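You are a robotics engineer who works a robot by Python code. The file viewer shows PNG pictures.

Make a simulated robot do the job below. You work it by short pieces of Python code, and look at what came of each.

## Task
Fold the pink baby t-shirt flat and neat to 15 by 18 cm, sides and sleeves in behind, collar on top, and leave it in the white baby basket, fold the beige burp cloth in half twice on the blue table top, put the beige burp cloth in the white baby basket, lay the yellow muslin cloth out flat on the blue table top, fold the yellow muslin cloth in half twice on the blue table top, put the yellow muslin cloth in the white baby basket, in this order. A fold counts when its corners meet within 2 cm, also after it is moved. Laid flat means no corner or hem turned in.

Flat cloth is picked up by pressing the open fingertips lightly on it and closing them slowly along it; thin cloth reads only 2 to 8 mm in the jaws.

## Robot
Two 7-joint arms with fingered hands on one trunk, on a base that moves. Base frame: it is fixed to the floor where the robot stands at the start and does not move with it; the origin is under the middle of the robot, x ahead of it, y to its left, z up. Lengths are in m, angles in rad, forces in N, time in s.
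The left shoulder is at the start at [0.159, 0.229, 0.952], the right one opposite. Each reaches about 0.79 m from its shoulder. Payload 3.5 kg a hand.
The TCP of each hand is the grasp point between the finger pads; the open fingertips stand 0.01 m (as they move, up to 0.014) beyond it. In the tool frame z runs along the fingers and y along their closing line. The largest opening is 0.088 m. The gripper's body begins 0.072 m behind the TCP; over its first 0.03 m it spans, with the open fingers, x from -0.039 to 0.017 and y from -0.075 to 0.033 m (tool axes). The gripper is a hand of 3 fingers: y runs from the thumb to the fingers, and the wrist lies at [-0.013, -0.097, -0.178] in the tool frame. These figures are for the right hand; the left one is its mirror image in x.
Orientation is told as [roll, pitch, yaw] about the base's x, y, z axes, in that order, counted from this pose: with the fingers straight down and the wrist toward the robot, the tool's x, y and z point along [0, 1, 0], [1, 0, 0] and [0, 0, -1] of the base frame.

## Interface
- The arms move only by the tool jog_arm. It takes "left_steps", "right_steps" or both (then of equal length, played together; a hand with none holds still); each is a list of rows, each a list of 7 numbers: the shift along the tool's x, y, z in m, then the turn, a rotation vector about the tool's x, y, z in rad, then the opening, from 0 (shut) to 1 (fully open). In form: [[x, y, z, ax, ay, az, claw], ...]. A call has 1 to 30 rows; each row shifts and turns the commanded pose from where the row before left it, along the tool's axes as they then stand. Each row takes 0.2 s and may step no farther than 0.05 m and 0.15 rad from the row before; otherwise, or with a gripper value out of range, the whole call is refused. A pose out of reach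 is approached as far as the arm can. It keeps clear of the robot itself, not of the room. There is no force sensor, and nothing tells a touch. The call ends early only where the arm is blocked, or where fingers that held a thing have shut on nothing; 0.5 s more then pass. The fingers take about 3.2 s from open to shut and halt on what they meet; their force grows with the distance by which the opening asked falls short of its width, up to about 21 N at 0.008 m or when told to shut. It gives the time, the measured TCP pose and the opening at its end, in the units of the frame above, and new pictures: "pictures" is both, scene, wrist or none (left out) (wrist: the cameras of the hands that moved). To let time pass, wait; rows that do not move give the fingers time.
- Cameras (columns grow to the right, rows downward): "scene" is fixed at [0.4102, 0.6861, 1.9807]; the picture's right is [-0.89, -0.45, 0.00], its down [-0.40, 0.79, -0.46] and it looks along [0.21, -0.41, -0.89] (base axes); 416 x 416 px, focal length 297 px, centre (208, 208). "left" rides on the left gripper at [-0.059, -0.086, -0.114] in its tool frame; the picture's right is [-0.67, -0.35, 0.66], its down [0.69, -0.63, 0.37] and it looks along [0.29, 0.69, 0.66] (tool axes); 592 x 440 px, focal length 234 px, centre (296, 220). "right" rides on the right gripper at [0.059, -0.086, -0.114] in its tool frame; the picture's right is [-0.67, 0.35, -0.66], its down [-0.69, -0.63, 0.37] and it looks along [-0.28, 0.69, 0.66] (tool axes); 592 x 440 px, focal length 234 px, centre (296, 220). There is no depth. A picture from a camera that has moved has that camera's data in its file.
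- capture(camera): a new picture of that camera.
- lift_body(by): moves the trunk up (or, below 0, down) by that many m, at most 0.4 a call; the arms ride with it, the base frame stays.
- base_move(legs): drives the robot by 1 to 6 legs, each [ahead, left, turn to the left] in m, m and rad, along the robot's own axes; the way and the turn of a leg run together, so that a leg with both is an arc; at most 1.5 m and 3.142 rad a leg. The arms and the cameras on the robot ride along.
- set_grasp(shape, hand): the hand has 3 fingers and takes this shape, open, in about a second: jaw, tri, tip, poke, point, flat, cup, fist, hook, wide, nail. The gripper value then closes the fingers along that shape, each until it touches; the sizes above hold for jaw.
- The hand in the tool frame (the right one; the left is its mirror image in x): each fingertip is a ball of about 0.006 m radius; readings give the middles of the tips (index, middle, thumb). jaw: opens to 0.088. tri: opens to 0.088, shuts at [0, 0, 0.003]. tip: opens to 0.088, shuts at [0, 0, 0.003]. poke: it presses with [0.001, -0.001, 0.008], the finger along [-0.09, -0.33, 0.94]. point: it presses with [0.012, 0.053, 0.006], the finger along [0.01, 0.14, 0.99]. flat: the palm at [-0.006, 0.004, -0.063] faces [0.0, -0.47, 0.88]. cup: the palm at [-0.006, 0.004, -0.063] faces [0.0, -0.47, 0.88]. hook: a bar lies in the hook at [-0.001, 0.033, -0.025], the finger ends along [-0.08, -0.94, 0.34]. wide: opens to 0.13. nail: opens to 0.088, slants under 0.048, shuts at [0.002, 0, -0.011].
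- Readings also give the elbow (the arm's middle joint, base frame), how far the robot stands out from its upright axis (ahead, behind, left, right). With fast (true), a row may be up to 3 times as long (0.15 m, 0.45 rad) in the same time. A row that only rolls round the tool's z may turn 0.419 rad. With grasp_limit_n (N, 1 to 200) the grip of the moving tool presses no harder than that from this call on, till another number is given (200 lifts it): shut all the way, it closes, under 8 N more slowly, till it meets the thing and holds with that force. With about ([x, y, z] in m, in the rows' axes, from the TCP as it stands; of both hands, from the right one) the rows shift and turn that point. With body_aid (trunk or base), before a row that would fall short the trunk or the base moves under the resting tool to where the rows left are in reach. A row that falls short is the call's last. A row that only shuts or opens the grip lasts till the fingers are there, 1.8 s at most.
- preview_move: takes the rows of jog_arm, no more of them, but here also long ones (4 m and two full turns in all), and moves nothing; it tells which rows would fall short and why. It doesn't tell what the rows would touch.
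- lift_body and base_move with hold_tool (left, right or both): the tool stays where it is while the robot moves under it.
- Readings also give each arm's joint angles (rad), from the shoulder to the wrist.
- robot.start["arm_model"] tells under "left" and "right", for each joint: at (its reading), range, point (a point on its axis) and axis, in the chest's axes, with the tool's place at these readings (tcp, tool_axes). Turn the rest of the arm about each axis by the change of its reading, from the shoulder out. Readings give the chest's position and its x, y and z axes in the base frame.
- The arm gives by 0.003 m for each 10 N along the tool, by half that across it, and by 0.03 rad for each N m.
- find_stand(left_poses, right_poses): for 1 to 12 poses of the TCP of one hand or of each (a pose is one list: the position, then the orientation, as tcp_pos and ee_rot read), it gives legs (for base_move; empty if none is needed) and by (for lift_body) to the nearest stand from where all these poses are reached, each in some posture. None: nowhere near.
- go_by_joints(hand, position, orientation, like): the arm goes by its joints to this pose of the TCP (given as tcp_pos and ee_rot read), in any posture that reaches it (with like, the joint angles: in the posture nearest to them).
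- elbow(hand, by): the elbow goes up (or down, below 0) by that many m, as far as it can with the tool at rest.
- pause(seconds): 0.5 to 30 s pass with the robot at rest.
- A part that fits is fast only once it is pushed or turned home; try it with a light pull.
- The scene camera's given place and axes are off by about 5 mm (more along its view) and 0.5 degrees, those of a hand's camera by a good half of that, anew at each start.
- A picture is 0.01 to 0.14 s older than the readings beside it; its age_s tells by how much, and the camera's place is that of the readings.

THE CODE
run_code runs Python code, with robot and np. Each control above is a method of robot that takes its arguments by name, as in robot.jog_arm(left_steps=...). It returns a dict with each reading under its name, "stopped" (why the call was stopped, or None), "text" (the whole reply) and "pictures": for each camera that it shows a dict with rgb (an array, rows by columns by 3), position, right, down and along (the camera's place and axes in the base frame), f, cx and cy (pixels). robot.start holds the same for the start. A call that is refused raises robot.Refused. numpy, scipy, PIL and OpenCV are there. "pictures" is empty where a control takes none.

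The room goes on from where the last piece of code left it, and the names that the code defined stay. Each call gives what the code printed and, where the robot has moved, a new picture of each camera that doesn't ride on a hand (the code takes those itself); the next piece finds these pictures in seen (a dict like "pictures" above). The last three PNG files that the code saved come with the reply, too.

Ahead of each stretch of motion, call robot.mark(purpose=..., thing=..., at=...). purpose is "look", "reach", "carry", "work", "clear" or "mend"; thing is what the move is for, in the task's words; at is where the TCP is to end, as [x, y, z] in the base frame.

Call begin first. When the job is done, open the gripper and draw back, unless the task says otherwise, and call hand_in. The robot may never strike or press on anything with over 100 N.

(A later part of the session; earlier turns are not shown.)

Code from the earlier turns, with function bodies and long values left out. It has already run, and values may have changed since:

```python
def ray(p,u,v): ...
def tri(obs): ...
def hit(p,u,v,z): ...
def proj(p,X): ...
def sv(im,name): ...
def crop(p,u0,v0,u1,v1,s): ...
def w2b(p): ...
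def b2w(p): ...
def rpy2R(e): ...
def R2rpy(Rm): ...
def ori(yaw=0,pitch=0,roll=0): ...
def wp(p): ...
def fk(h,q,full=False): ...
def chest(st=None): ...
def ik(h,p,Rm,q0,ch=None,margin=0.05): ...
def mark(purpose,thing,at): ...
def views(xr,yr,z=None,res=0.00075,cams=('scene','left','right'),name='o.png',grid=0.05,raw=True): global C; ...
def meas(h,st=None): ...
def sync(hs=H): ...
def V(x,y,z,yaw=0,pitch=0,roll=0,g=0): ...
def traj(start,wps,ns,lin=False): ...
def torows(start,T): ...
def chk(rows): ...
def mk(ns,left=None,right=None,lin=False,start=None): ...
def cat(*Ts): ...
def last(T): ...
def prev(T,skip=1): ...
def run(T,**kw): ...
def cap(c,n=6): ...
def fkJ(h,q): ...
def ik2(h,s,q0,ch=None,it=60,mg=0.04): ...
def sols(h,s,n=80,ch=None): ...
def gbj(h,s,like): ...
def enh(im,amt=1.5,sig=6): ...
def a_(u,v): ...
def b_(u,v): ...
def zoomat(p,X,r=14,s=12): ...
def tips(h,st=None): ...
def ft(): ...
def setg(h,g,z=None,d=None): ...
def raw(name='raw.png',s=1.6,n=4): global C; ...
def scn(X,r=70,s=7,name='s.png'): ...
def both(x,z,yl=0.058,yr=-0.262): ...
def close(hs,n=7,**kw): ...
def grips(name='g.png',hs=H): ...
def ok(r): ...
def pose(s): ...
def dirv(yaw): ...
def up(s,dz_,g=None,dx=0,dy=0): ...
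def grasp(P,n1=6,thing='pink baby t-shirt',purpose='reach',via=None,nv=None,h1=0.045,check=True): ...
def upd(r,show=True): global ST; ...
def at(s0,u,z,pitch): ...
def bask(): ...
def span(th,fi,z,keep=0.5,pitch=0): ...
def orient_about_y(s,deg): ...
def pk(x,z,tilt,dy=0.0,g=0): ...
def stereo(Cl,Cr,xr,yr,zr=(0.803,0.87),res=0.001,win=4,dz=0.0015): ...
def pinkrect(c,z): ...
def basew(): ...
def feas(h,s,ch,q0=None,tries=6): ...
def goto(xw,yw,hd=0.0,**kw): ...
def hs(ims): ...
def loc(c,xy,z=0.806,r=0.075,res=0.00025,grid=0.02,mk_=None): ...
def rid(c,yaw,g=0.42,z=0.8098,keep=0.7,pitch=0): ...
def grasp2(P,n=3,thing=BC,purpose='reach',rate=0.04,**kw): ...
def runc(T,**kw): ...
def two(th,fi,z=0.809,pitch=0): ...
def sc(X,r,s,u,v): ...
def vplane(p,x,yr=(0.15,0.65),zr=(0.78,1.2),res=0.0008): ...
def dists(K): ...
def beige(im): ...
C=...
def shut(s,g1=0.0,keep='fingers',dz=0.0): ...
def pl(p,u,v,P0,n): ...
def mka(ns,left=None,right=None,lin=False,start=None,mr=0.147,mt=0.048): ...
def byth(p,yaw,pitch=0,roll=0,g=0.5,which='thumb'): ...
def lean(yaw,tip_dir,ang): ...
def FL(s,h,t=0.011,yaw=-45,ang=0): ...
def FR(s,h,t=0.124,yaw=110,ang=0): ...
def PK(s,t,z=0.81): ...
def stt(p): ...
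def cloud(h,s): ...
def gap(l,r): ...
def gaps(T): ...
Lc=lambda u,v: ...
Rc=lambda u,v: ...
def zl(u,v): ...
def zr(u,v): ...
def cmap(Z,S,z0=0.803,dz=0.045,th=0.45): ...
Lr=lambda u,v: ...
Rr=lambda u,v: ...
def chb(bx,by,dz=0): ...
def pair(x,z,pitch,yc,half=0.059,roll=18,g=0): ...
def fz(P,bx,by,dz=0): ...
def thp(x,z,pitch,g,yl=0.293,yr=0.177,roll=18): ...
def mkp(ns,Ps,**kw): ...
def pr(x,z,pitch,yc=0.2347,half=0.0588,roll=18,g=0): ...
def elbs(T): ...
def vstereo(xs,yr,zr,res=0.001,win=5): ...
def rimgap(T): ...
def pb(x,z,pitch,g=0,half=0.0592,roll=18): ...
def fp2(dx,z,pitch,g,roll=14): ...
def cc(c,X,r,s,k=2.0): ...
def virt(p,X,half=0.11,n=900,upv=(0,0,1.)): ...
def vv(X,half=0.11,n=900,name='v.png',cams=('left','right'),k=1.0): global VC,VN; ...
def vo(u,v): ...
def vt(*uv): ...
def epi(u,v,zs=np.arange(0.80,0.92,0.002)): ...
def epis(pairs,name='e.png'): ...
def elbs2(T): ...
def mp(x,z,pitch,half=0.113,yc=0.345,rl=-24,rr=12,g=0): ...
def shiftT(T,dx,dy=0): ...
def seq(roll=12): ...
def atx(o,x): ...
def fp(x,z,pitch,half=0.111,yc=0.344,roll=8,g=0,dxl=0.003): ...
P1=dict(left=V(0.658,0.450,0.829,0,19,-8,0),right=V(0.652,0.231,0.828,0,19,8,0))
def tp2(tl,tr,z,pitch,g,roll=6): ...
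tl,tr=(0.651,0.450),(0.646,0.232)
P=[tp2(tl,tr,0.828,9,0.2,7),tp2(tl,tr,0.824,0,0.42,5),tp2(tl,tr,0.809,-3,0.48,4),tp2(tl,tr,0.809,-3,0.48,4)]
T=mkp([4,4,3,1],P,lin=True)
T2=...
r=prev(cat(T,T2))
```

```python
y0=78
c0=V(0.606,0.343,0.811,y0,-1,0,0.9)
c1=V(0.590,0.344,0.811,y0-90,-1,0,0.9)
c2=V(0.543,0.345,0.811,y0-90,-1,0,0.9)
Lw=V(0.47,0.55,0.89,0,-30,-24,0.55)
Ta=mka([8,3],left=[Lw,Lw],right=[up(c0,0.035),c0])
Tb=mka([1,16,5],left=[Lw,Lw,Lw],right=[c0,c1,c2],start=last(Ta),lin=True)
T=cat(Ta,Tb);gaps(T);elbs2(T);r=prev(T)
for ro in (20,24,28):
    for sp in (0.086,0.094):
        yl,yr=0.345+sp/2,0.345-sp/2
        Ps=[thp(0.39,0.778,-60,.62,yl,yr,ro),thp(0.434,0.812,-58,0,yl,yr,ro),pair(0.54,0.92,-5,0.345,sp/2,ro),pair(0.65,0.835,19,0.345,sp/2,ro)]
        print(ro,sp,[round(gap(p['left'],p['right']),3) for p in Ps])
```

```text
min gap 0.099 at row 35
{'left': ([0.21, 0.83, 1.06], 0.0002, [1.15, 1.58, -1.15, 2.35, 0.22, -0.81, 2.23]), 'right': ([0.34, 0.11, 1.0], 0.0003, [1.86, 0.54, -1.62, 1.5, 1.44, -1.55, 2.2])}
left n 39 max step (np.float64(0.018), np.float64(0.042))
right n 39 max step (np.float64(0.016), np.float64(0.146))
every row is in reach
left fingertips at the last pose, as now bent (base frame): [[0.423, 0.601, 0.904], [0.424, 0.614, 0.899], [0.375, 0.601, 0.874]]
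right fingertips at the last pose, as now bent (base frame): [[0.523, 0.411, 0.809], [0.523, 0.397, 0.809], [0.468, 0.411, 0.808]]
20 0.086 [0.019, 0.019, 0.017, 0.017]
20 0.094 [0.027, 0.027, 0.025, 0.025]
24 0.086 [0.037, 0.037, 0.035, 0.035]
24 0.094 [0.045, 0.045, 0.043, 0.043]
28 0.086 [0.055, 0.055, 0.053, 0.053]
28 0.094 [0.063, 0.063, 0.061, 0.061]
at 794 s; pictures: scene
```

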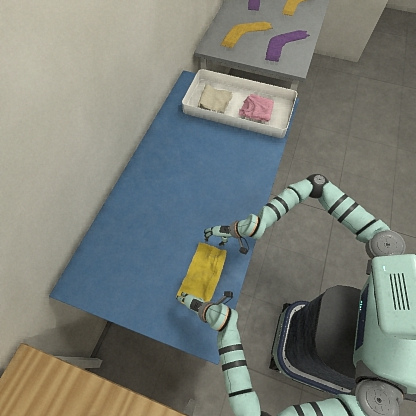

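```python
for c in (c0,c1,c2): c[2]=0.8102
Ta=mka([8,3],left=[Lw,Lw],right=[up(c0,0.04),c0])
Tb=mka([1,16,5],left=[Lw,Lw,Lw],right=[c0,c1,c2],start=last(Ta),lin=True)
mark('reach','yellow muslin cloth',c0[:3]);run(Ta);ft()
mark('work','yellow muslin cloth',c2[:3]);run({'right':Tb['right']});raw(n=6);ft()
a=loc('left',(0.545,0.345),z=0.81,r=0.16,res=0.0004,grid=0.02)
b=loc('right',(0.545,0.345),z=0.81,r=0.16,res=0.0004,grid=0.02)
sv(hs([a,b]),'l.png');scn([0.545,0.345,0.803],r=50,s=9)
```

```text
t=798.1 stopped: None
  left [0.4688 0.5502 0.8903] [-24.1 -30.2   0.2] w 0.0477 elb [0.152 0.862 1.068] q [1.133, 1.585, -1.138, 2.367, 0.216, -0.826, 2.239]
  right [0.6055 0.3436 0.8109] [ 0.2 -1.  77.9] w 0.079 elb [0.342 0.102 1.   ] q [1.585, 0.435, -1.012, 0.752, 2.117, -1.3, -0.51]
   err left [-1.2  0.2  0.3  0.2 -0.2 -0.1]
   err right [-0.5  0.6  0.7 -0.1 -0.   0.2]
   left [-0.0048  0.0304  0.0029  0.0093  0.03    0.0028  0.0002 -0.0307  0.0022] tipz [0.905  0.8999 0.8731]
   right [ 0.005   0.046   0.0024 -0.0104  0.0444  0.0036 -0.0003 -0.0469  0.0017] tipz [0.8093 0.8081 0.8084]
t=803.6 stopped: None
  left [0.4688 0.5502 0.89  ] [-24.1 -30.2   0.2] w 0.0477 elb [0.152 0.862 1.068] q [1.136, 1.587, -1.138, 2.368, 0.22, -0.827, 2.239]
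  right [0.5422 0.3448 0.8105] [ -0.2  -0.9 -12. ] w 0.0777 elb [0.348 0.09  1.064] q [1.815, 0.553, -1.552, 1.524, 1.422, -1.614, 2.204]
   err right [-0.8 -0.2  0.3  0.   0.1 -0.2]
   left [-0.0048  0.0304  0.0029  0.0093  0.03    0.0028  0.0002 -0.0307  0.0022] tipz [0.9047 0.8996 0.8728]
   right [ 0.005   0.046   0.0024 -0.0093  0.0454  0.0031  0.0005 -0.0453  0.0022] tipz [0.8088 0.8082 0.8076]
at 804 s; pictures: scene, raw.png, l.png, s.png
```

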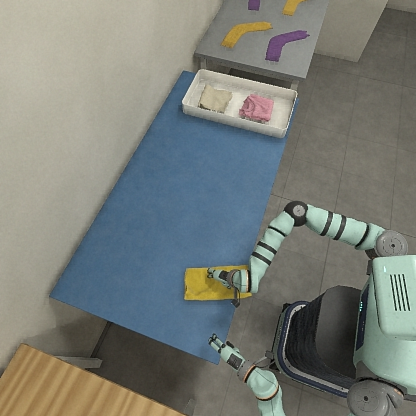

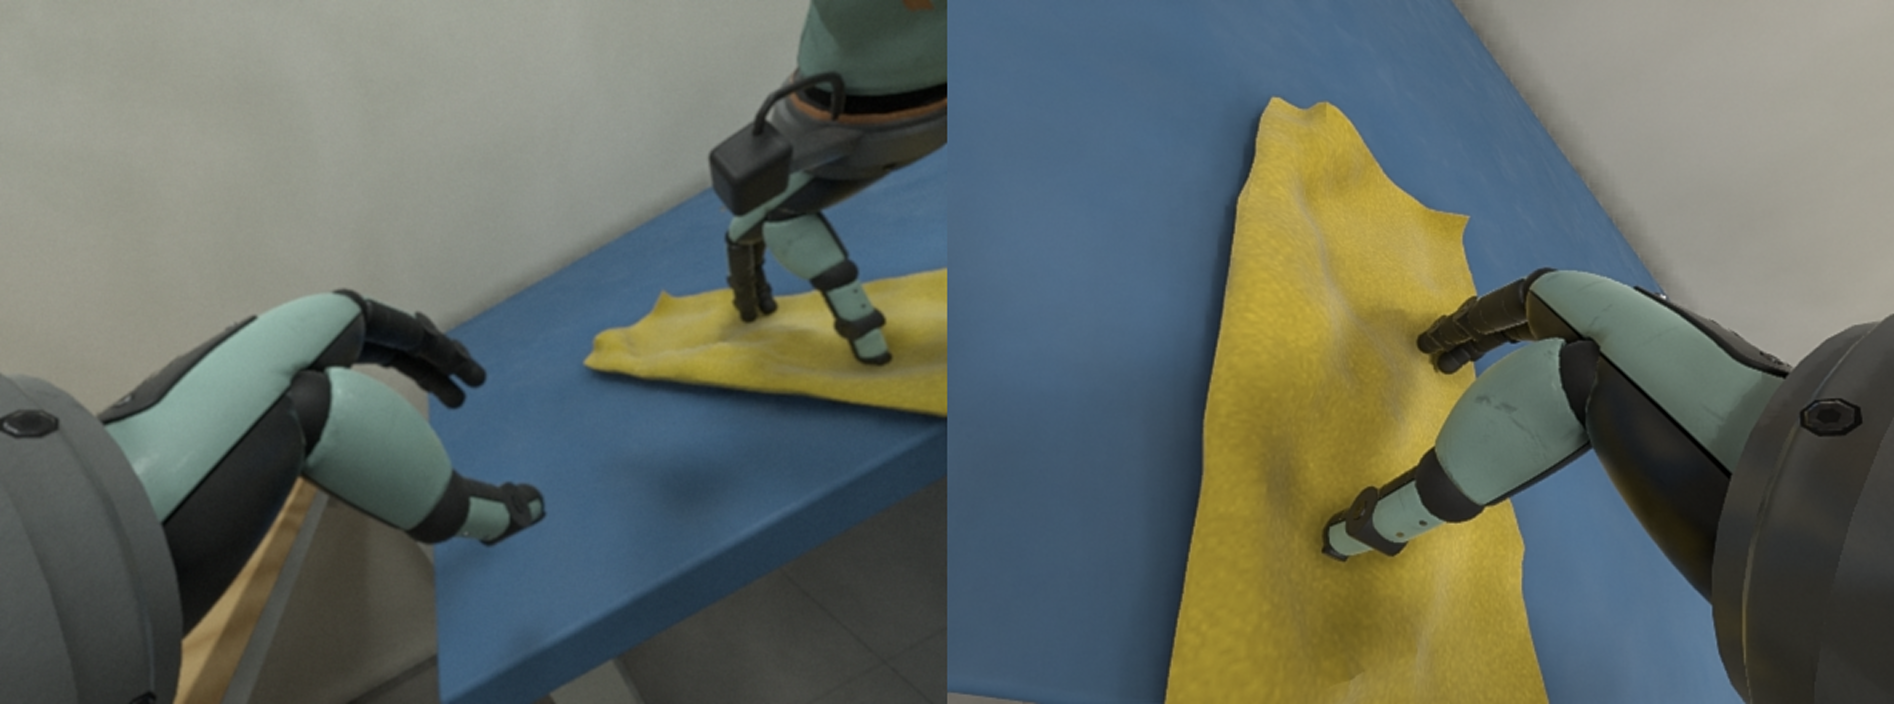

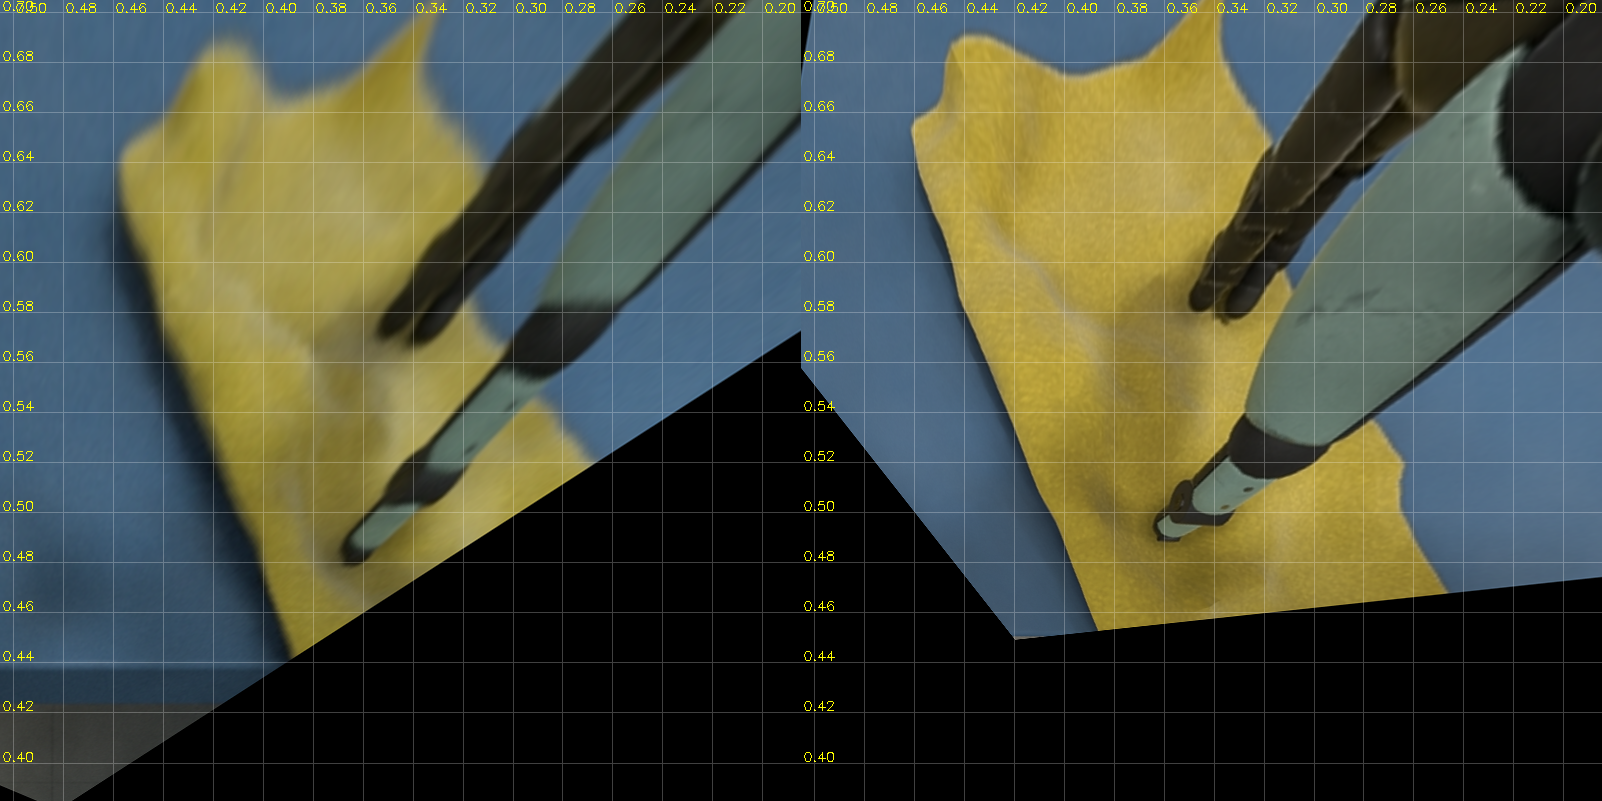

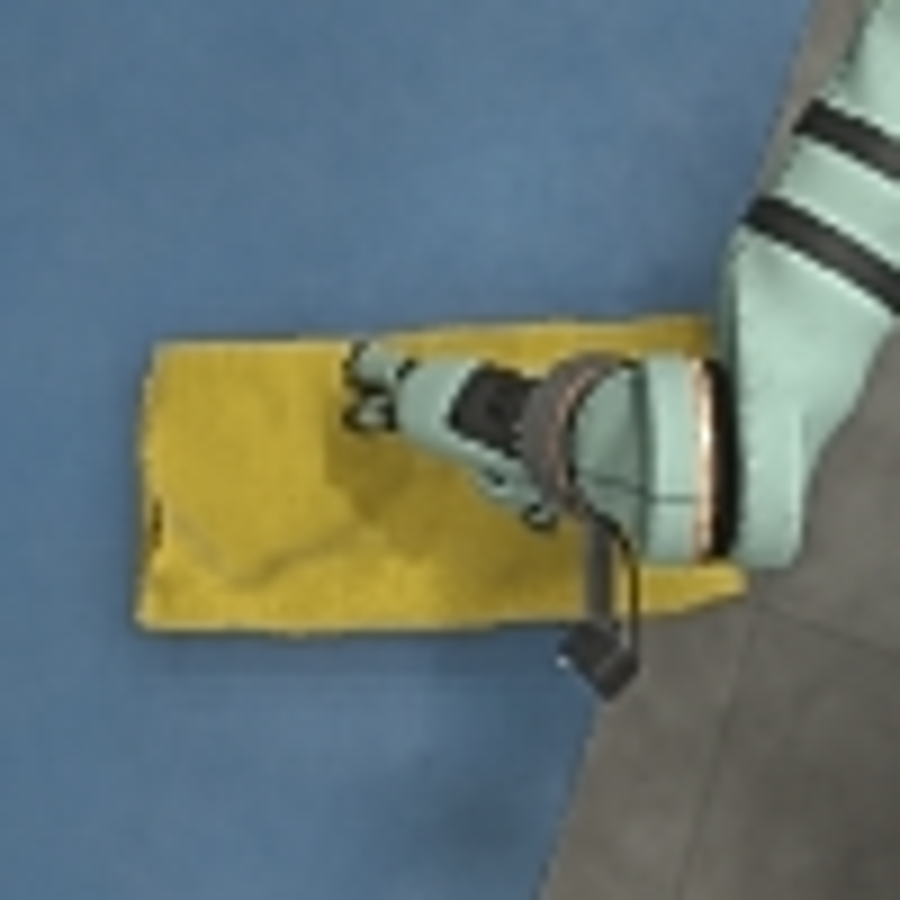

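```python
s0=V(0.543,0.345,0.809,-12,0.5,0,0.9)
s1=V(0.543,0.337,0.809,-35,0.5,0,0.9)
T=mka([2,8],right=[s0,s1],lin=True)
gaps(T);elbs2(T);r=prev(T)
print([j['range'] for j in robot.start['arm_model']['right']['joints']] if 'joints' in robot.start['arm_model']['right'] else robot.start['arm_model']['right'].keys())
```

```text
min gap 0.086 at row 9
{'right': ([0.35, 0.09, 1.06], 0.0002, [1.86, 0.44, -1.6, 1.34, 1.67, -1.83, 2.56])}
right n 10 max step (np.float64(0.001), np.float64(0.05))
every row is in reach
right fingertips at the last pose, as now bent (base frame): [[0.54, 0.383, 0.806], [0.533, 0.371, 0.806], [0.456, 0.422, 0.808]]
dict_keys(['at', 'range', 'point', 'axis', 'slides', 'tcp', 'tool_axes'])
at 804 s; pictures: scene
```

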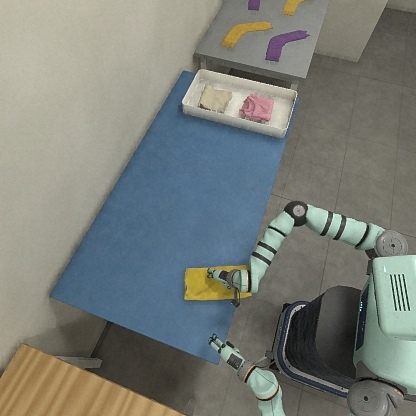

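```python
mark('work','yellow muslin cloth',s1[:3]);run(T);raw(n=6);ft()
a=loc('left',(0.545,0.345),z=0.81,r=0.16,res=0.0004,grid=0.02)
b=loc('right',(0.545,0.345),z=0.81,r=0.16,res=0.0004,grid=0.02)
sv(hs([a,b]),'l.png');scn([0.545,0.345,0.803],r=50,s=9)
```

```text
t=805.9 stopped: None
  left [0.4687 0.5503 0.8901] [-24.1 -30.2   0.2] w 0.0477 elb [0.153 0.862 1.068] q [1.136, 1.587, -1.138, 2.368, 0.22, -0.829, 2.238]
  right [0.5424 0.3363 0.8107] [ -0.1   0.3 -34.7] w 0.0771 elb [0.349 0.123 1.071] q [1.873, 0.452, -1.6, 1.372, 1.677, -1.843, 2.583]
   err right [-0.6 -0.7  1.7  0.3 -0.2 -0.1]
   left [-0.0048  0.0304  0.0029  0.0093  0.03    0.0028  0.0002 -0.0307  0.0022] tipz [0.9048 0.8997 0.8729]
   right [ 0.005   0.046   0.0024 -0.0099  0.0451  0.0024  0.0005 -0.0453  0.0022] tipz [0.8081 0.8081 0.8087]
at 807 s; pictures: scene, raw.png, l.png, s.png
```

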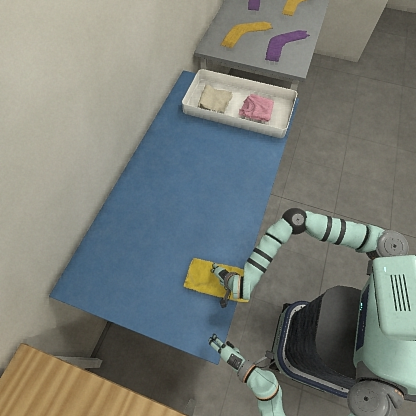

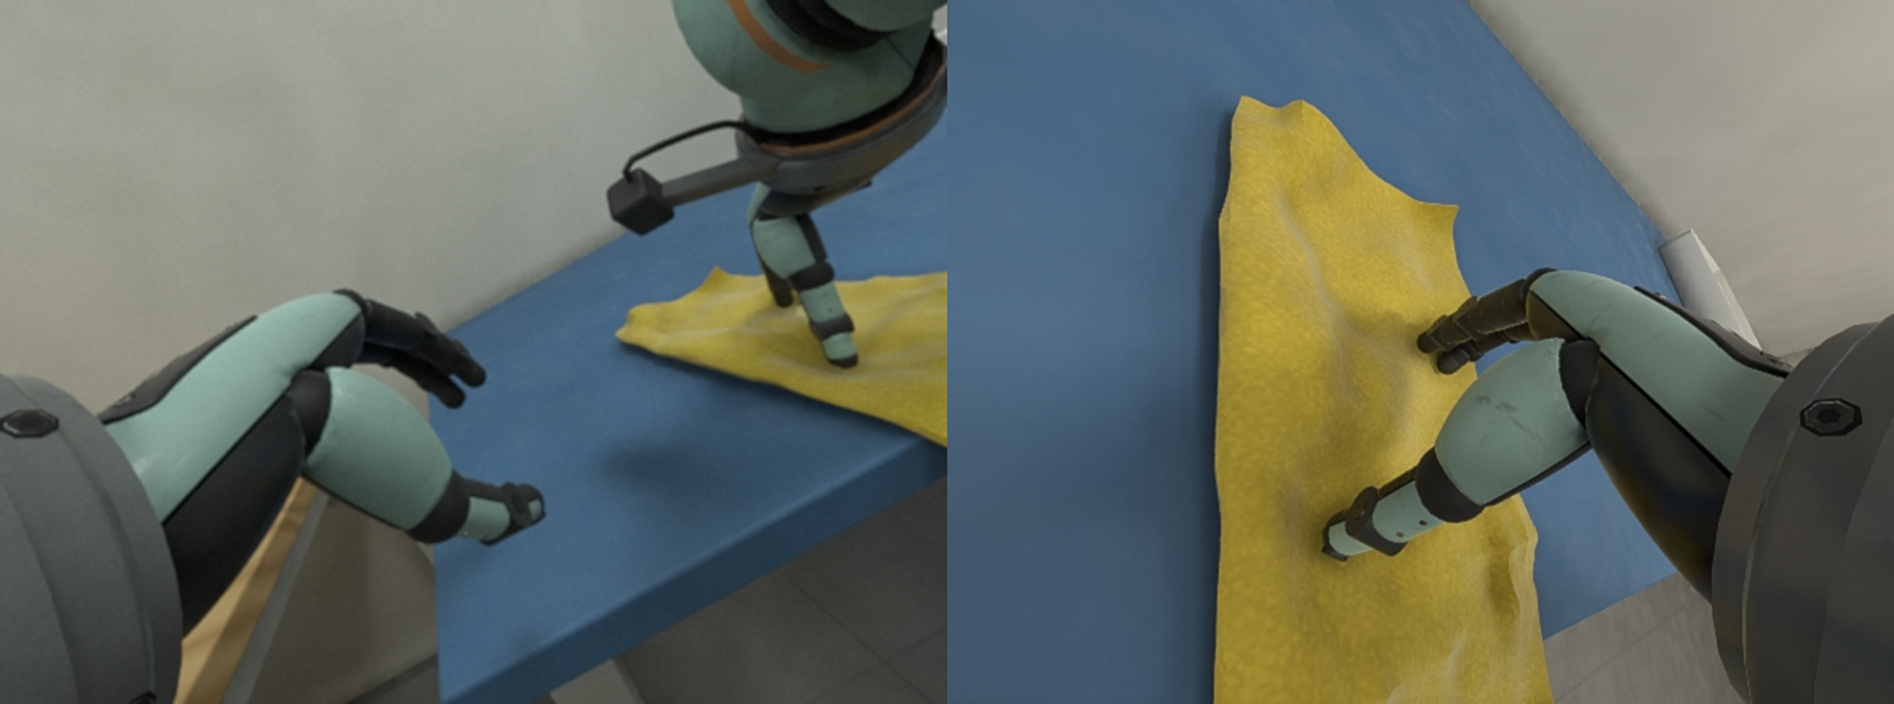

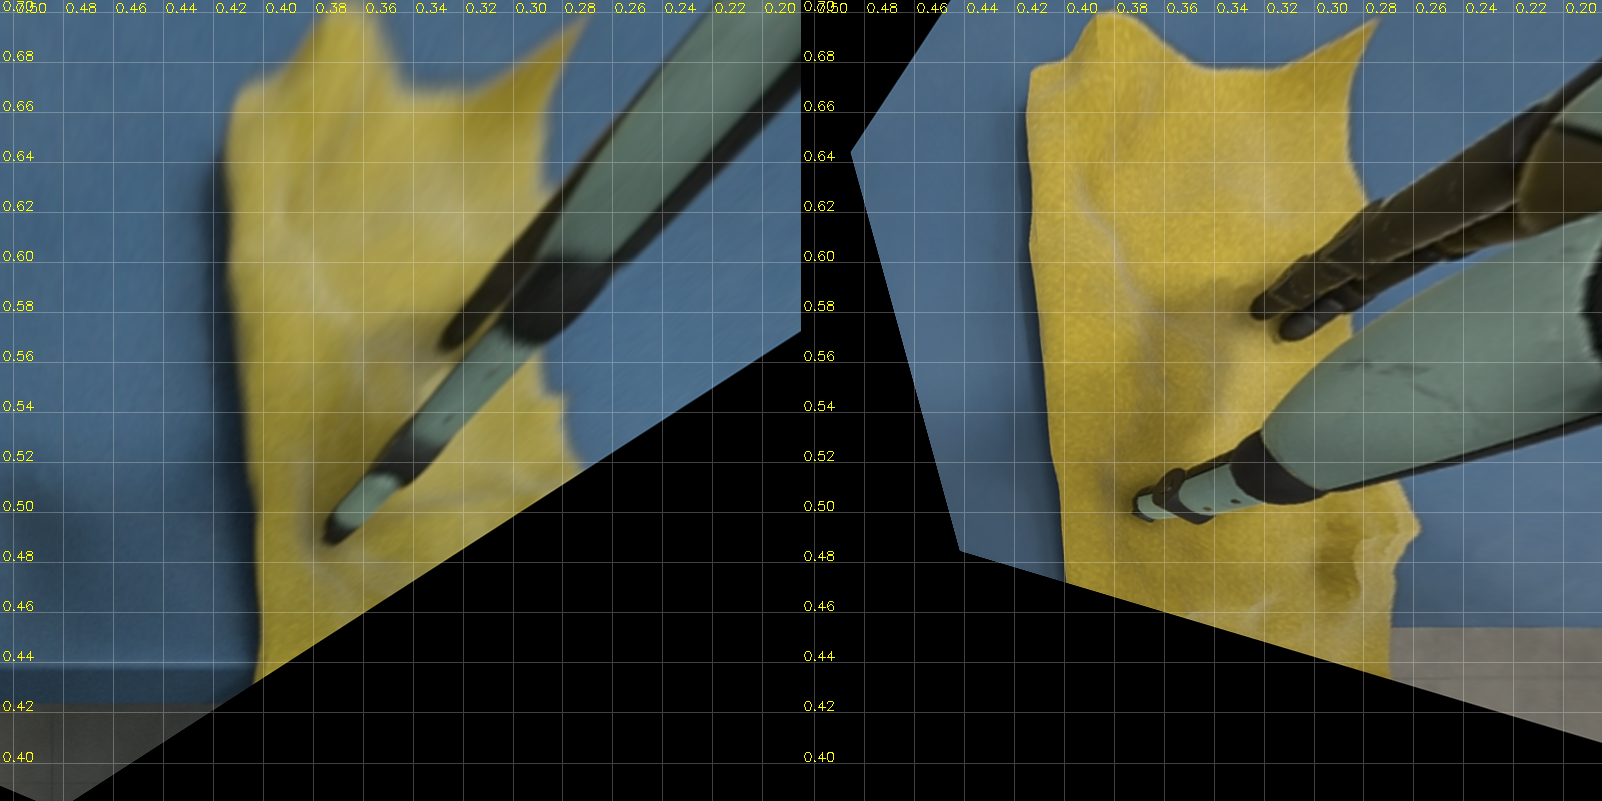

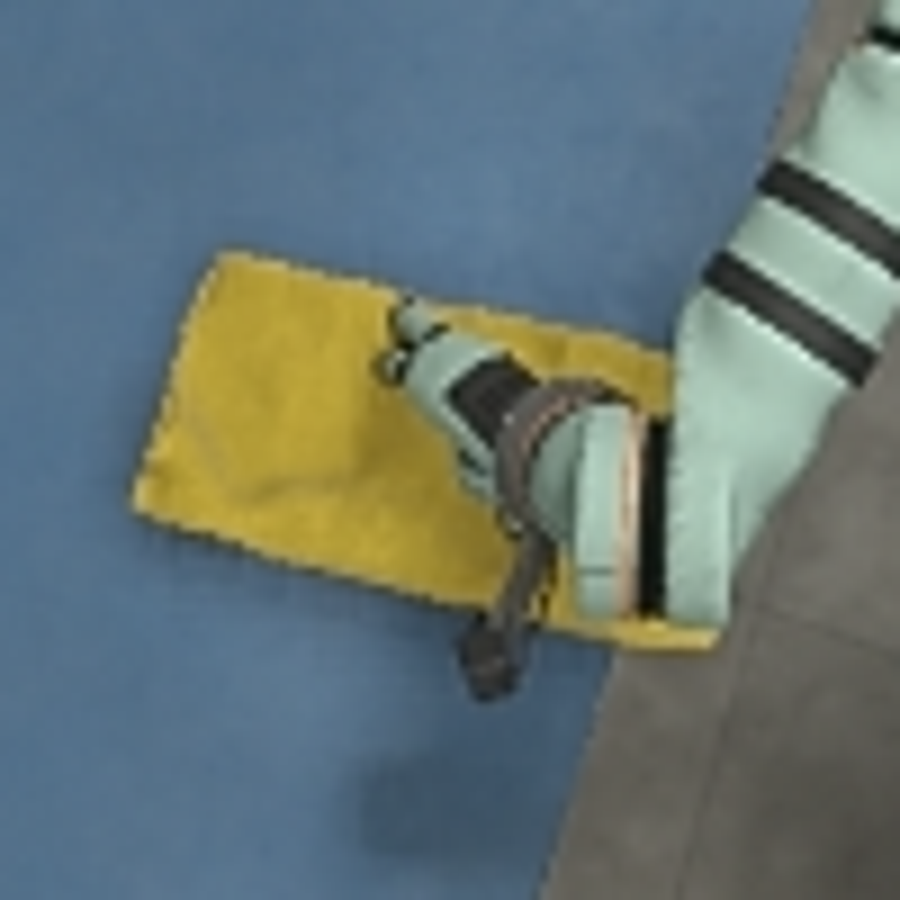

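```python
def sp_(X,r,s,u,v,z):
    o=proj(C['scene'],np.array(X)).astype(int)-r
    return hit(C['scene'],o[0]+u/s,o[1]+v/s,z).round(4)
X=[0.545,0.345,0.803]
for n,uv,z in [('nearL',(716,648),0.805),('edgeL',(612,655),0.803),('edge2',(540,895),0.803),('edgeR',(760,180),0.803),('farL',(133,510),0.81),('farR',(222,252),0.82),('midR',(660,350),0.81)]: print(n,sp_(X,50,9,*uv,z))
print(tri([Lr(615,335),Rr(1241,97)]),tri([Lr(715,266),Rr(1457,206)]),tri([Lr(635,305),Rr(1302,101)]))
print(hit(*Rr(1545,638),0.803),hit(*Rr(1675,577),0.803),hit(*Lr(443,699),0.803),hit(*Lr(900,440),0.803))
```

```text
nearL [0.4152 0.3843 0.805 ]
edgeL [0.4559 0.4017 0.803 ]
edge2 [0.4554 0.5024 0.803 ]
edgeR [0.4548 0.1756 0.803 ]
farL [0.6695 0.4156 0.81  ]
farR [0.6735 0.2972 0.82  ]
midR [0.4751 0.2702 0.81  ]
(array([0.6699, 0.4121, 0.8107]), [0.0032, 0.0032]) (array([0.6933, 0.2773, 0.8122]), [0.0015, 0.0015]) (array([0.64  , 0.3982, 0.8411]), [0.0045, 0.0045])
[0.4515 0.2571 0.803 ] [0.4485 0.0757 0.803 ] [0.4442 0.6193 0.803 ] [0.4476 0.4022 0.803 ]
at 807 s; pictures: none, as the robot has not moved
```

```python
s2=V(0.548,0.337,0.809,-39.5,0.5,0,0.9)
T0=mka([3],right=[s2],lin=True)
ro=24;yl,yr=0.388,0.298
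p1=thp(0.392,0.835,-42,.58,yl,yr,ro);p2=thp(0.388,0.778,-60,.62,yl,yr,ro)
Ra=up(s2,0.04,g=0.85);Rb=V(0.48,0.29,0.875,-15,-18,14,0.7)
Lb=V(0.445,0.49,0.88,0,-35,-24,0.58)
T1=mka([2,5,6,4],left=[Lw,Lb,p1['left'],p2['left']],right=[Ra,Rb,p1['right'],p2['right']],start=last(T0))
T0b=dict(left=np.array([Lw]*len(T0['right'])),right=T0['right'])
T=cat(T0b,T1);gaps(T);elbs2(T);r=prev(T)
for i in range(len(T['right'])):
    s=T['right'][i];Rm=ori(*s[3:6]);o=0.006+0.044*s[6]
    print((s[:3]+Rm@[0,-o,0.003]).round(3),(s[:3]+Rm@[0,o,0.003]).round(3))
```

```text
min gap 0.041 at row 16
{'left': ([0.22, 0.75, 0.87], 0.0001, [0.93, 0.82, -1.47, 2.18, -0.59, -1.6, 2.46]), 'right': ([0.3, -0.02, 0.95], 0.0003, [1.37, 0.79, -1.95, 2.19, -0.19, -2.12, 2.96])}
left n 21 max step (np.float64(0.024), np.float64(0.106))
right n 21 max step (np.float64(0.022), np.float64(0.135))
every row is in reach
left fingertips at the last pose, as now bent (base frame): [[0.367, 0.432, 0.834], [0.37, 0.445, 0.831], [0.337, 0.433, 0.78]]
right fingertips at the last pose, as now bent (base frame): [[0.385, 0.352, 0.847], [0.391, 0.34, 0.844], [0.341, 0.341, 0.767]]
[0.508 0.364 0.806] [0.581 0.31  0.806]
[0.51  0.365 0.806] [0.582 0.309 0.806]
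[0.513 0.366 0.806] [0.583 0.308 0.806]
[0.513 0.365 0.824] [0.583 0.309 0.824]
[0.514 0.365 0.846] [0.581 0.309 0.846]
[0.511 0.36  0.853] [0.578 0.307 0.854]
[0.502 0.348 0.858] [0.569 0.302 0.862]
[0.488 0.333 0.861] [0.557 0.294 0.869]
[0.473 0.318 0.862] [0.543 0.287 0.876]
[0.459 0.306 0.862] [0.528 0.282 0.881]
[0.447 0.3   0.861] [0.515 0.281 0.884]
[0.437 0.298 0.859] [0.502 0.284 0.885]
[0.425 0.297 0.855] [0.487 0.288 0.885]
[0.414 0.297 0.851] [0.472 0.292 0.884]
[0.404 0.297 0.846] [0.459 0.295 0.882]
[0.397 0.298 0.841] [0.447 0.297 0.88 ]
[0.392 0.298 0.835] [0.439 0.298 0.877]
[0.39  0.298 0.822] [0.433 0.298 0.869]
[0.389 0.298 0.803] [0.428 0.298 0.855]
[0.388 0.298 0.785] [0.423 0.298 0.841]
[0.388 0.298 0.778] [0.422 0.298 0.835]
at 807 s; pictures: scene
```

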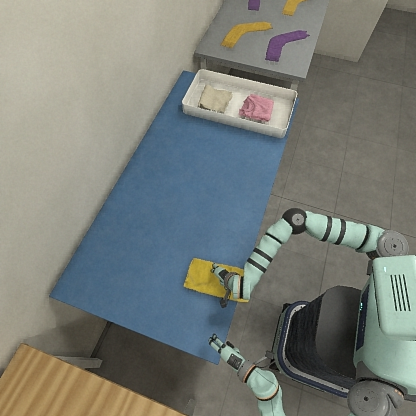

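```python
mark('work','yellow muslin cloth',s2[:3]);run(T0)
T1a={h:T1[h][:-4] for h in T1}
mark('reach','yellow muslin cloth',p2['left'][:3]);run(T1a);raw(n=6)
vv(np.array([0.44,0.34,0.808]),half=0.085,n=900)
scn([0.545,0.345,0.803],r=50,s=9)
```

```text
t=807.8 stopped: None
  left [0.4688 0.55   0.8905] [-24.1 -30.2   0.2] w 0.0477 elb [0.153 0.862 1.068] q [1.138, 1.585, -1.138, 2.368, 0.223, -0.829, 2.238]
  right [0.5474 0.3365 0.8107] [  0.2   0.2 -39.3] w 0.0771 elb [0.348 0.133 1.07 ] q [1.88, 0.421, -1.609, 1.307, 1.719, -1.871, 2.637]
   err right [-0.6 -0.5  1.7  0.2 -0.3  0.2]
t=811.7 stopped: None
  left [0.4128 0.3892 0.8576] [-23.9 -41.8  -0.1] w 0.0504 elb [0.246 0.76  0.915] q [1.063, 0.902, -1.265, 2.431, 0.059, -1.648, 2.297]
  right [0.413  0.2953 0.8575] [ 24.1 -42.1  -0.2] w 0.0533 elb [ 0.284 -0.062  0.981] q [1.354, 0.967, -1.58, 2.445, 0.134, -1.798, 2.623]
   err left [-1.1  0.2 -0.2 -0.1  0.2  0.1]
   err right [-0.9 -1.6 -0.3 -0.2 -0.1  0.1]
at 812 s; pictures: scene, raw.png, v.png, s.png
```

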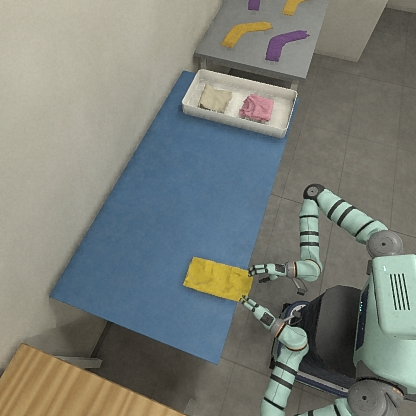

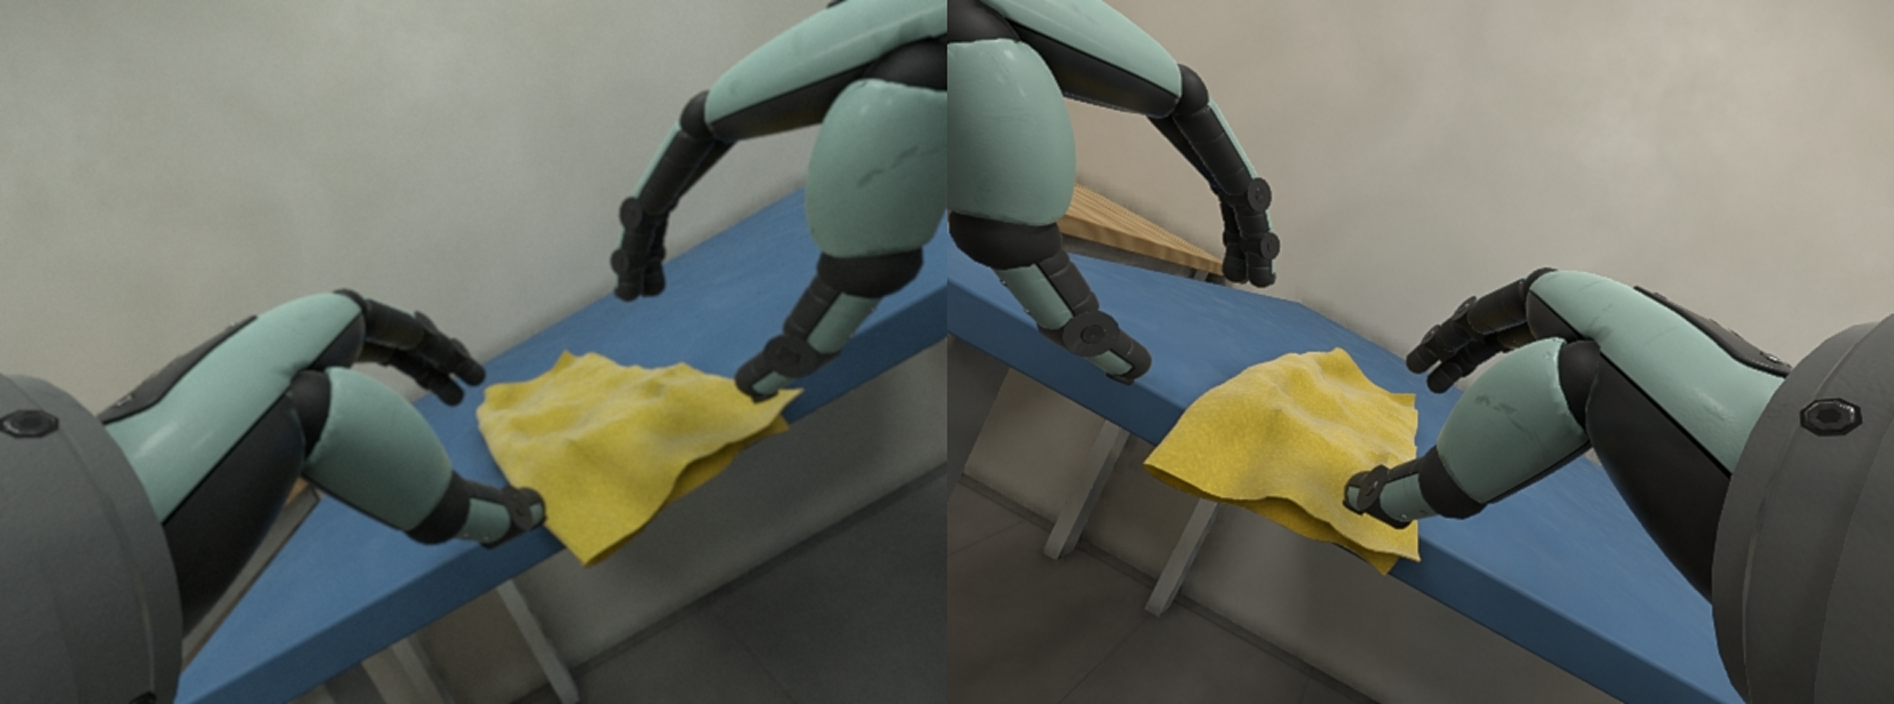

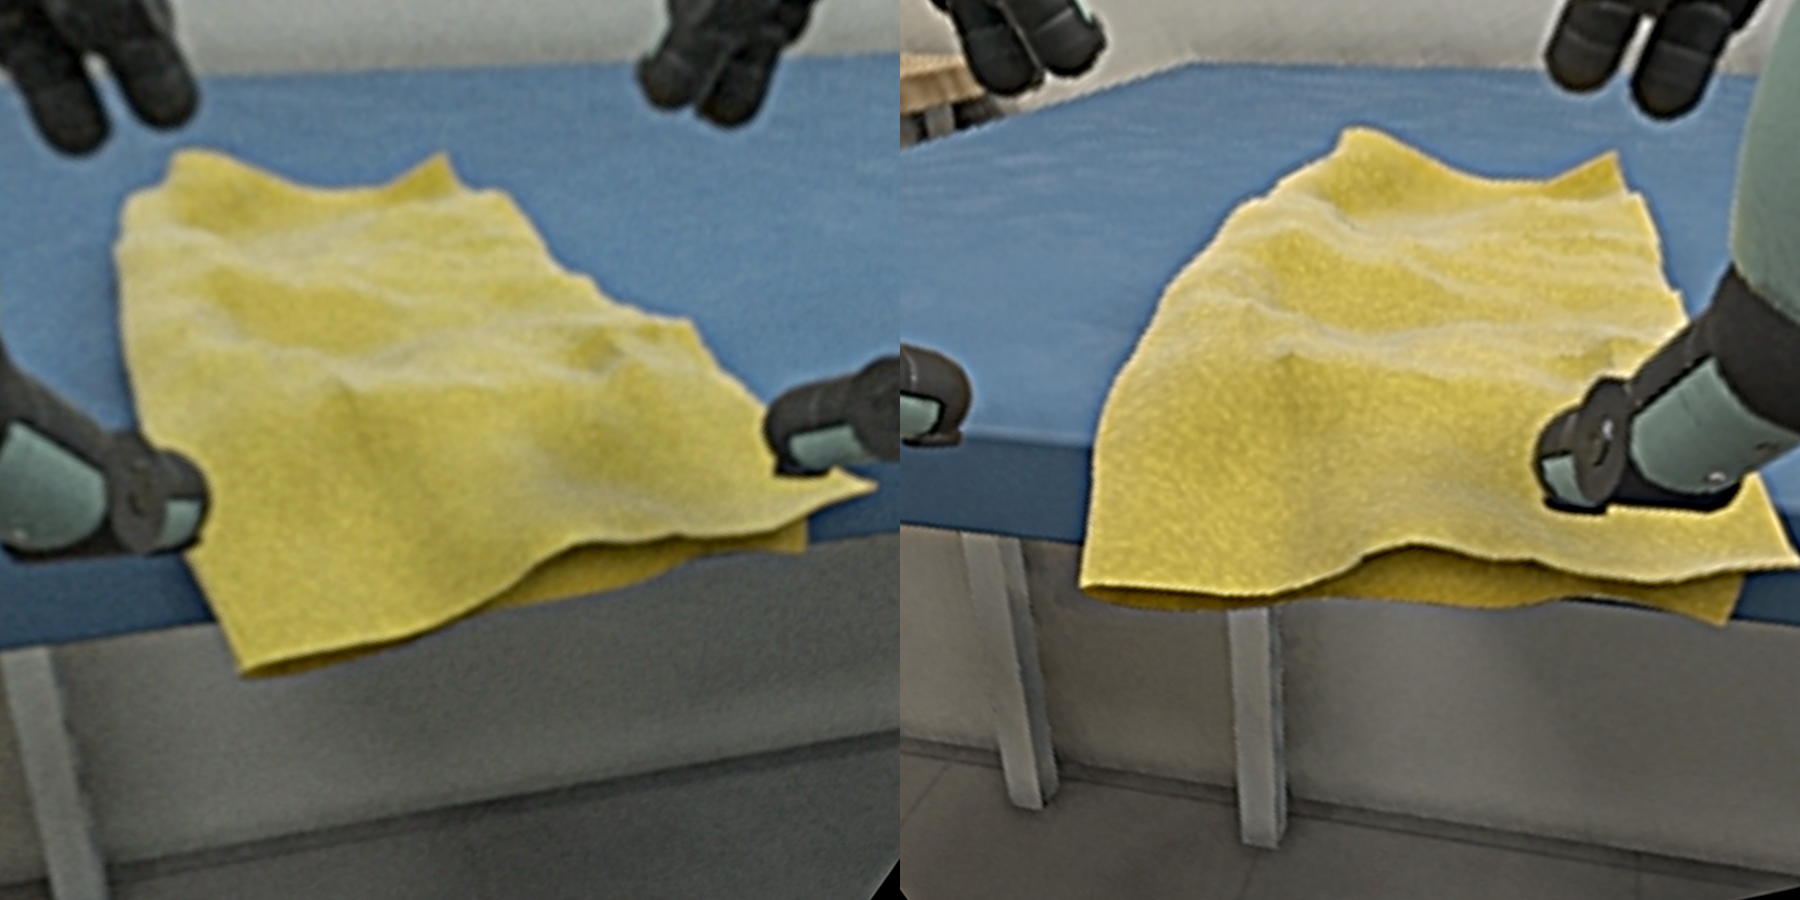

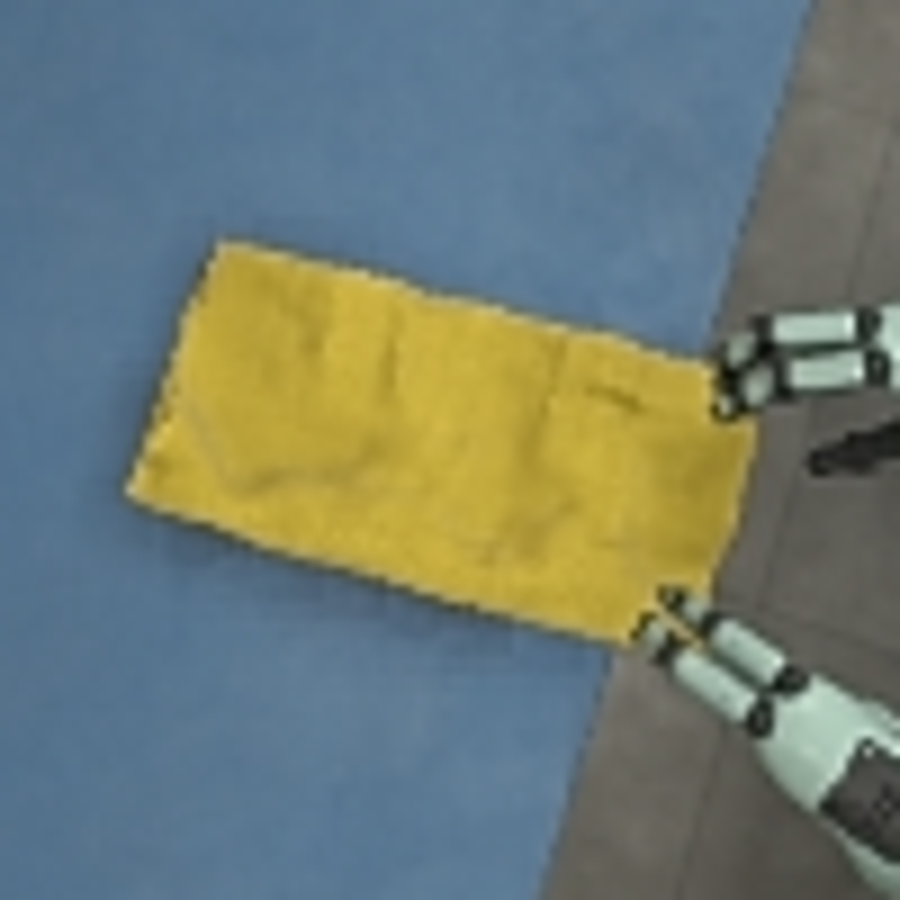

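```python
for n,uv in [('crease near',(243,672,1081,585)),('top R',(878,487,1800,566)),('bot R',(804,550,1725,624)),('far R',(443,152,1616,152)),('far bump',(180,152,1348,129)),('top mid',(585,542,1405,545))]:
    print(n,end=' ');vt(*uv)
print(tri([Lr(803,388),Rr(1420,561)]),tri([Lr(789,429),Rr(1385,574)]))
print(sp_(X,50,9,125,492,0.812),sp_(X,50,9,220,240,0.825))
```

```text
crease near [0.4072 0.382  0.7908] [0.002, 0.002]
top R Traceback (most recent call last):
  File "code336", line 2, in <module>
    print(n,end=' ');vt(*uv)
                     ~~^^^^^
  File "code280", line 16, in vt
    x,e=tri([vo(uv[i],uv[i+1]) for i in range(0,len(uv),2)]);print(x.round(4),e);return x
             ~~^^^^^^^^^^^^^^^
  File "code280", line 14, in vo
    def vo(u,v): i=int(u//VN);return (VC[i],u-i*VN,v)
                                      ~~^^^
IndexError: list index out of range
at 812 s; pictures: none, as the robot has not moved
```

```python
for n,uv in [('top R',(878,487,1799,566)),('bot R',(804,550,1725,624)),('far R',(443,152,1616,152)),('far bump',(180,152,1348,129)),('top mid',(585,542,1405,545))]:
    print(n,end=' ');vt(*uv)
print(tri([Lr(803,388),Rr(1420,561)]),tri([Lr(789,429),Rr(1385,574)]))
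print(sp_(X,50,9,125,492,0.812),sp_(X,50,9,220,240,0.825))
a=loc('left',(0.48,0.335),z=0.80,r=0.09,res=0.00025,grid=0.02)
b=loc('right',(0.48,0.335),z=0.80,r=0.09,res=0.00025,grid=0.02)
sv(hs([a,b]),'l.png')
```

```text
top R [0.4185 0.2626 0.8036] [0.0016, 0.0016]
bot R [0.4268 0.2704 0.7858] [0.0014, 0.0014]
far R [0.668  0.2893 0.8225] [0.002, 0.002]
far bump [0.6564 0.3862 0.829 ] [0.0023, 0.0023]
top mid [0.4081 0.3245 0.8061] [0.0015, 0.0015]
(array([0.4205, 0.2614, 0.8031]), [0.0015, 0.0015]) (array([0.4266, 0.2707, 0.7858]), [0.0018, 0.0018])
[0.6754 0.4099 0.812 ] [0.6756 0.2937 0.825 ]
at 812 s; pictures: l.png
```

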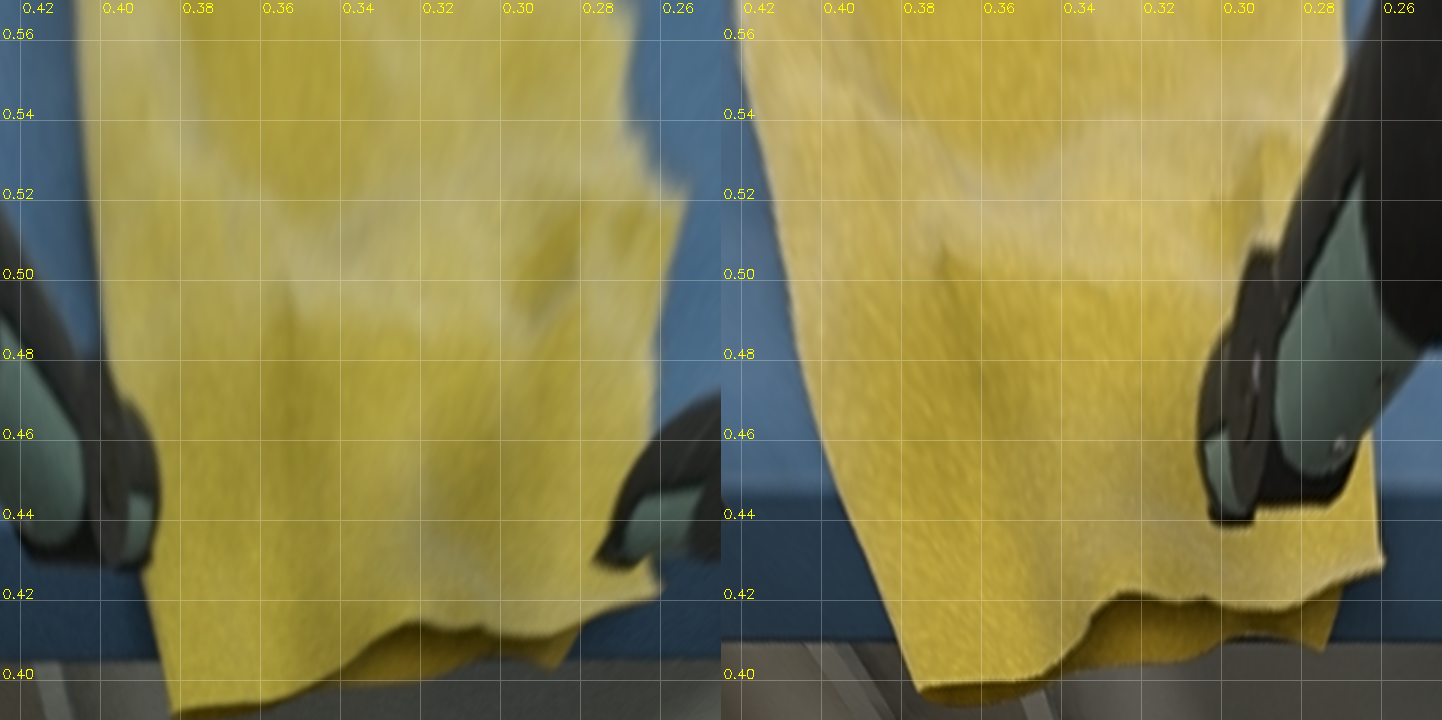

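```python
def th2(dx,z,pitch,g,ro=24,yaw=5,L=(0.428,0.370),R=(0.436,0.286)):
    u=dirv(yaw)
    return dict(left=byth([L[0]+dx*u[0],L[1]+dx*u[1],z],yaw,pitch,-ro,g),right=byth([R[0]+dx*u[0],R[1]+dx*u[1],z],yaw,pitch,ro,g))
T1=mkp([3,3,3],[th2(-0.046,0.80,-54,.62),th2(-0.040,0.771,-60,.64),th2(-0.001,0.770,-61,.64)])
T2=mkp([5,4,3,2],[th2(0,0.797,-60,.38),th2(0,0.807,-59,.15),th2(0,0.811,-58,0),th2(0,0.811,-58,0)],lin=True,start=last(T1))
T=cat(T1,T2);gaps(T);elbs2(T);r=prev(T)
if ok(r):
    mark('reach','yellow muslin cloth',T['left'][-1][:3]);runc(T);raw(n=6);ft()
    vv(np.array([0.43,0.328,0.81]),half=0.085,n=900);scn([0.545,0.345,0.803],r=50,s=9)
```

```text
min gap 0.035 at row 7
{'left': ([0.23, 0.72, 0.85], 0.0003, [1.01, 0.72, -1.44, 2.13, -0.4, -1.71, 2.44]), 'right': ([0.27, -0.06, 0.94], 0.0003, [1.3, 0.95, -1.78, 2.17, -0.43, -1.66, 2.78])}
left n 23 max step (np.float64(0.018), np.float64(0.1))
right n 23 max step (np.float64(0.018), np.float64(0.1))
every row is in reach
left fingertips at the last pose, as now bent (base frame): [[0.397, 0.418, 0.843], [0.399, 0.432, 0.84], [0.364, 0.417, 0.789]]
right fingertips at the last pose, as now bent (base frame): [[0.415, 0.346, 0.843], [0.421, 0.334, 0.841], [0.384, 0.334, 0.789]]
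t=817.4 stopped: None
  left [0.4276 0.3708 0.8178] [-23.8 -58.    4.9] w 0.0 elb [0.239 0.722 0.868] q [0.993, 0.723, -1.433, 2.15, -0.407, -1.724, 2.426]
  right [0.4366 0.2845 0.8171] [ 24.4 -58.1   4.9] w 0.0 elb [ 0.256 -0.077  0.94 ] q [1.175, 0.967, -1.641, 2.183, -0.513, -1.55, 2.67]
   err left [-1.5 -0.3  0.5 -0.1  0.   0.2]
   err right [-0.7 -0.6 -0.2 -0.1 -0.1  0.4]
   left [-0.0052  0.0032  0.0042  0.0073  0.0013  0.0043 -0.0007 -0.006   0.0037] tipz [0.8196 0.8153 0.8111]
   right [ 0.0063  0.0015  0.0036 -0.0085  0.0008  0.0043  0.0002 -0.0071  0.0042] tipz [0.818  0.8139 0.8091]
at 817 s; pictures: scene, raw.png, v.png, s.png
```

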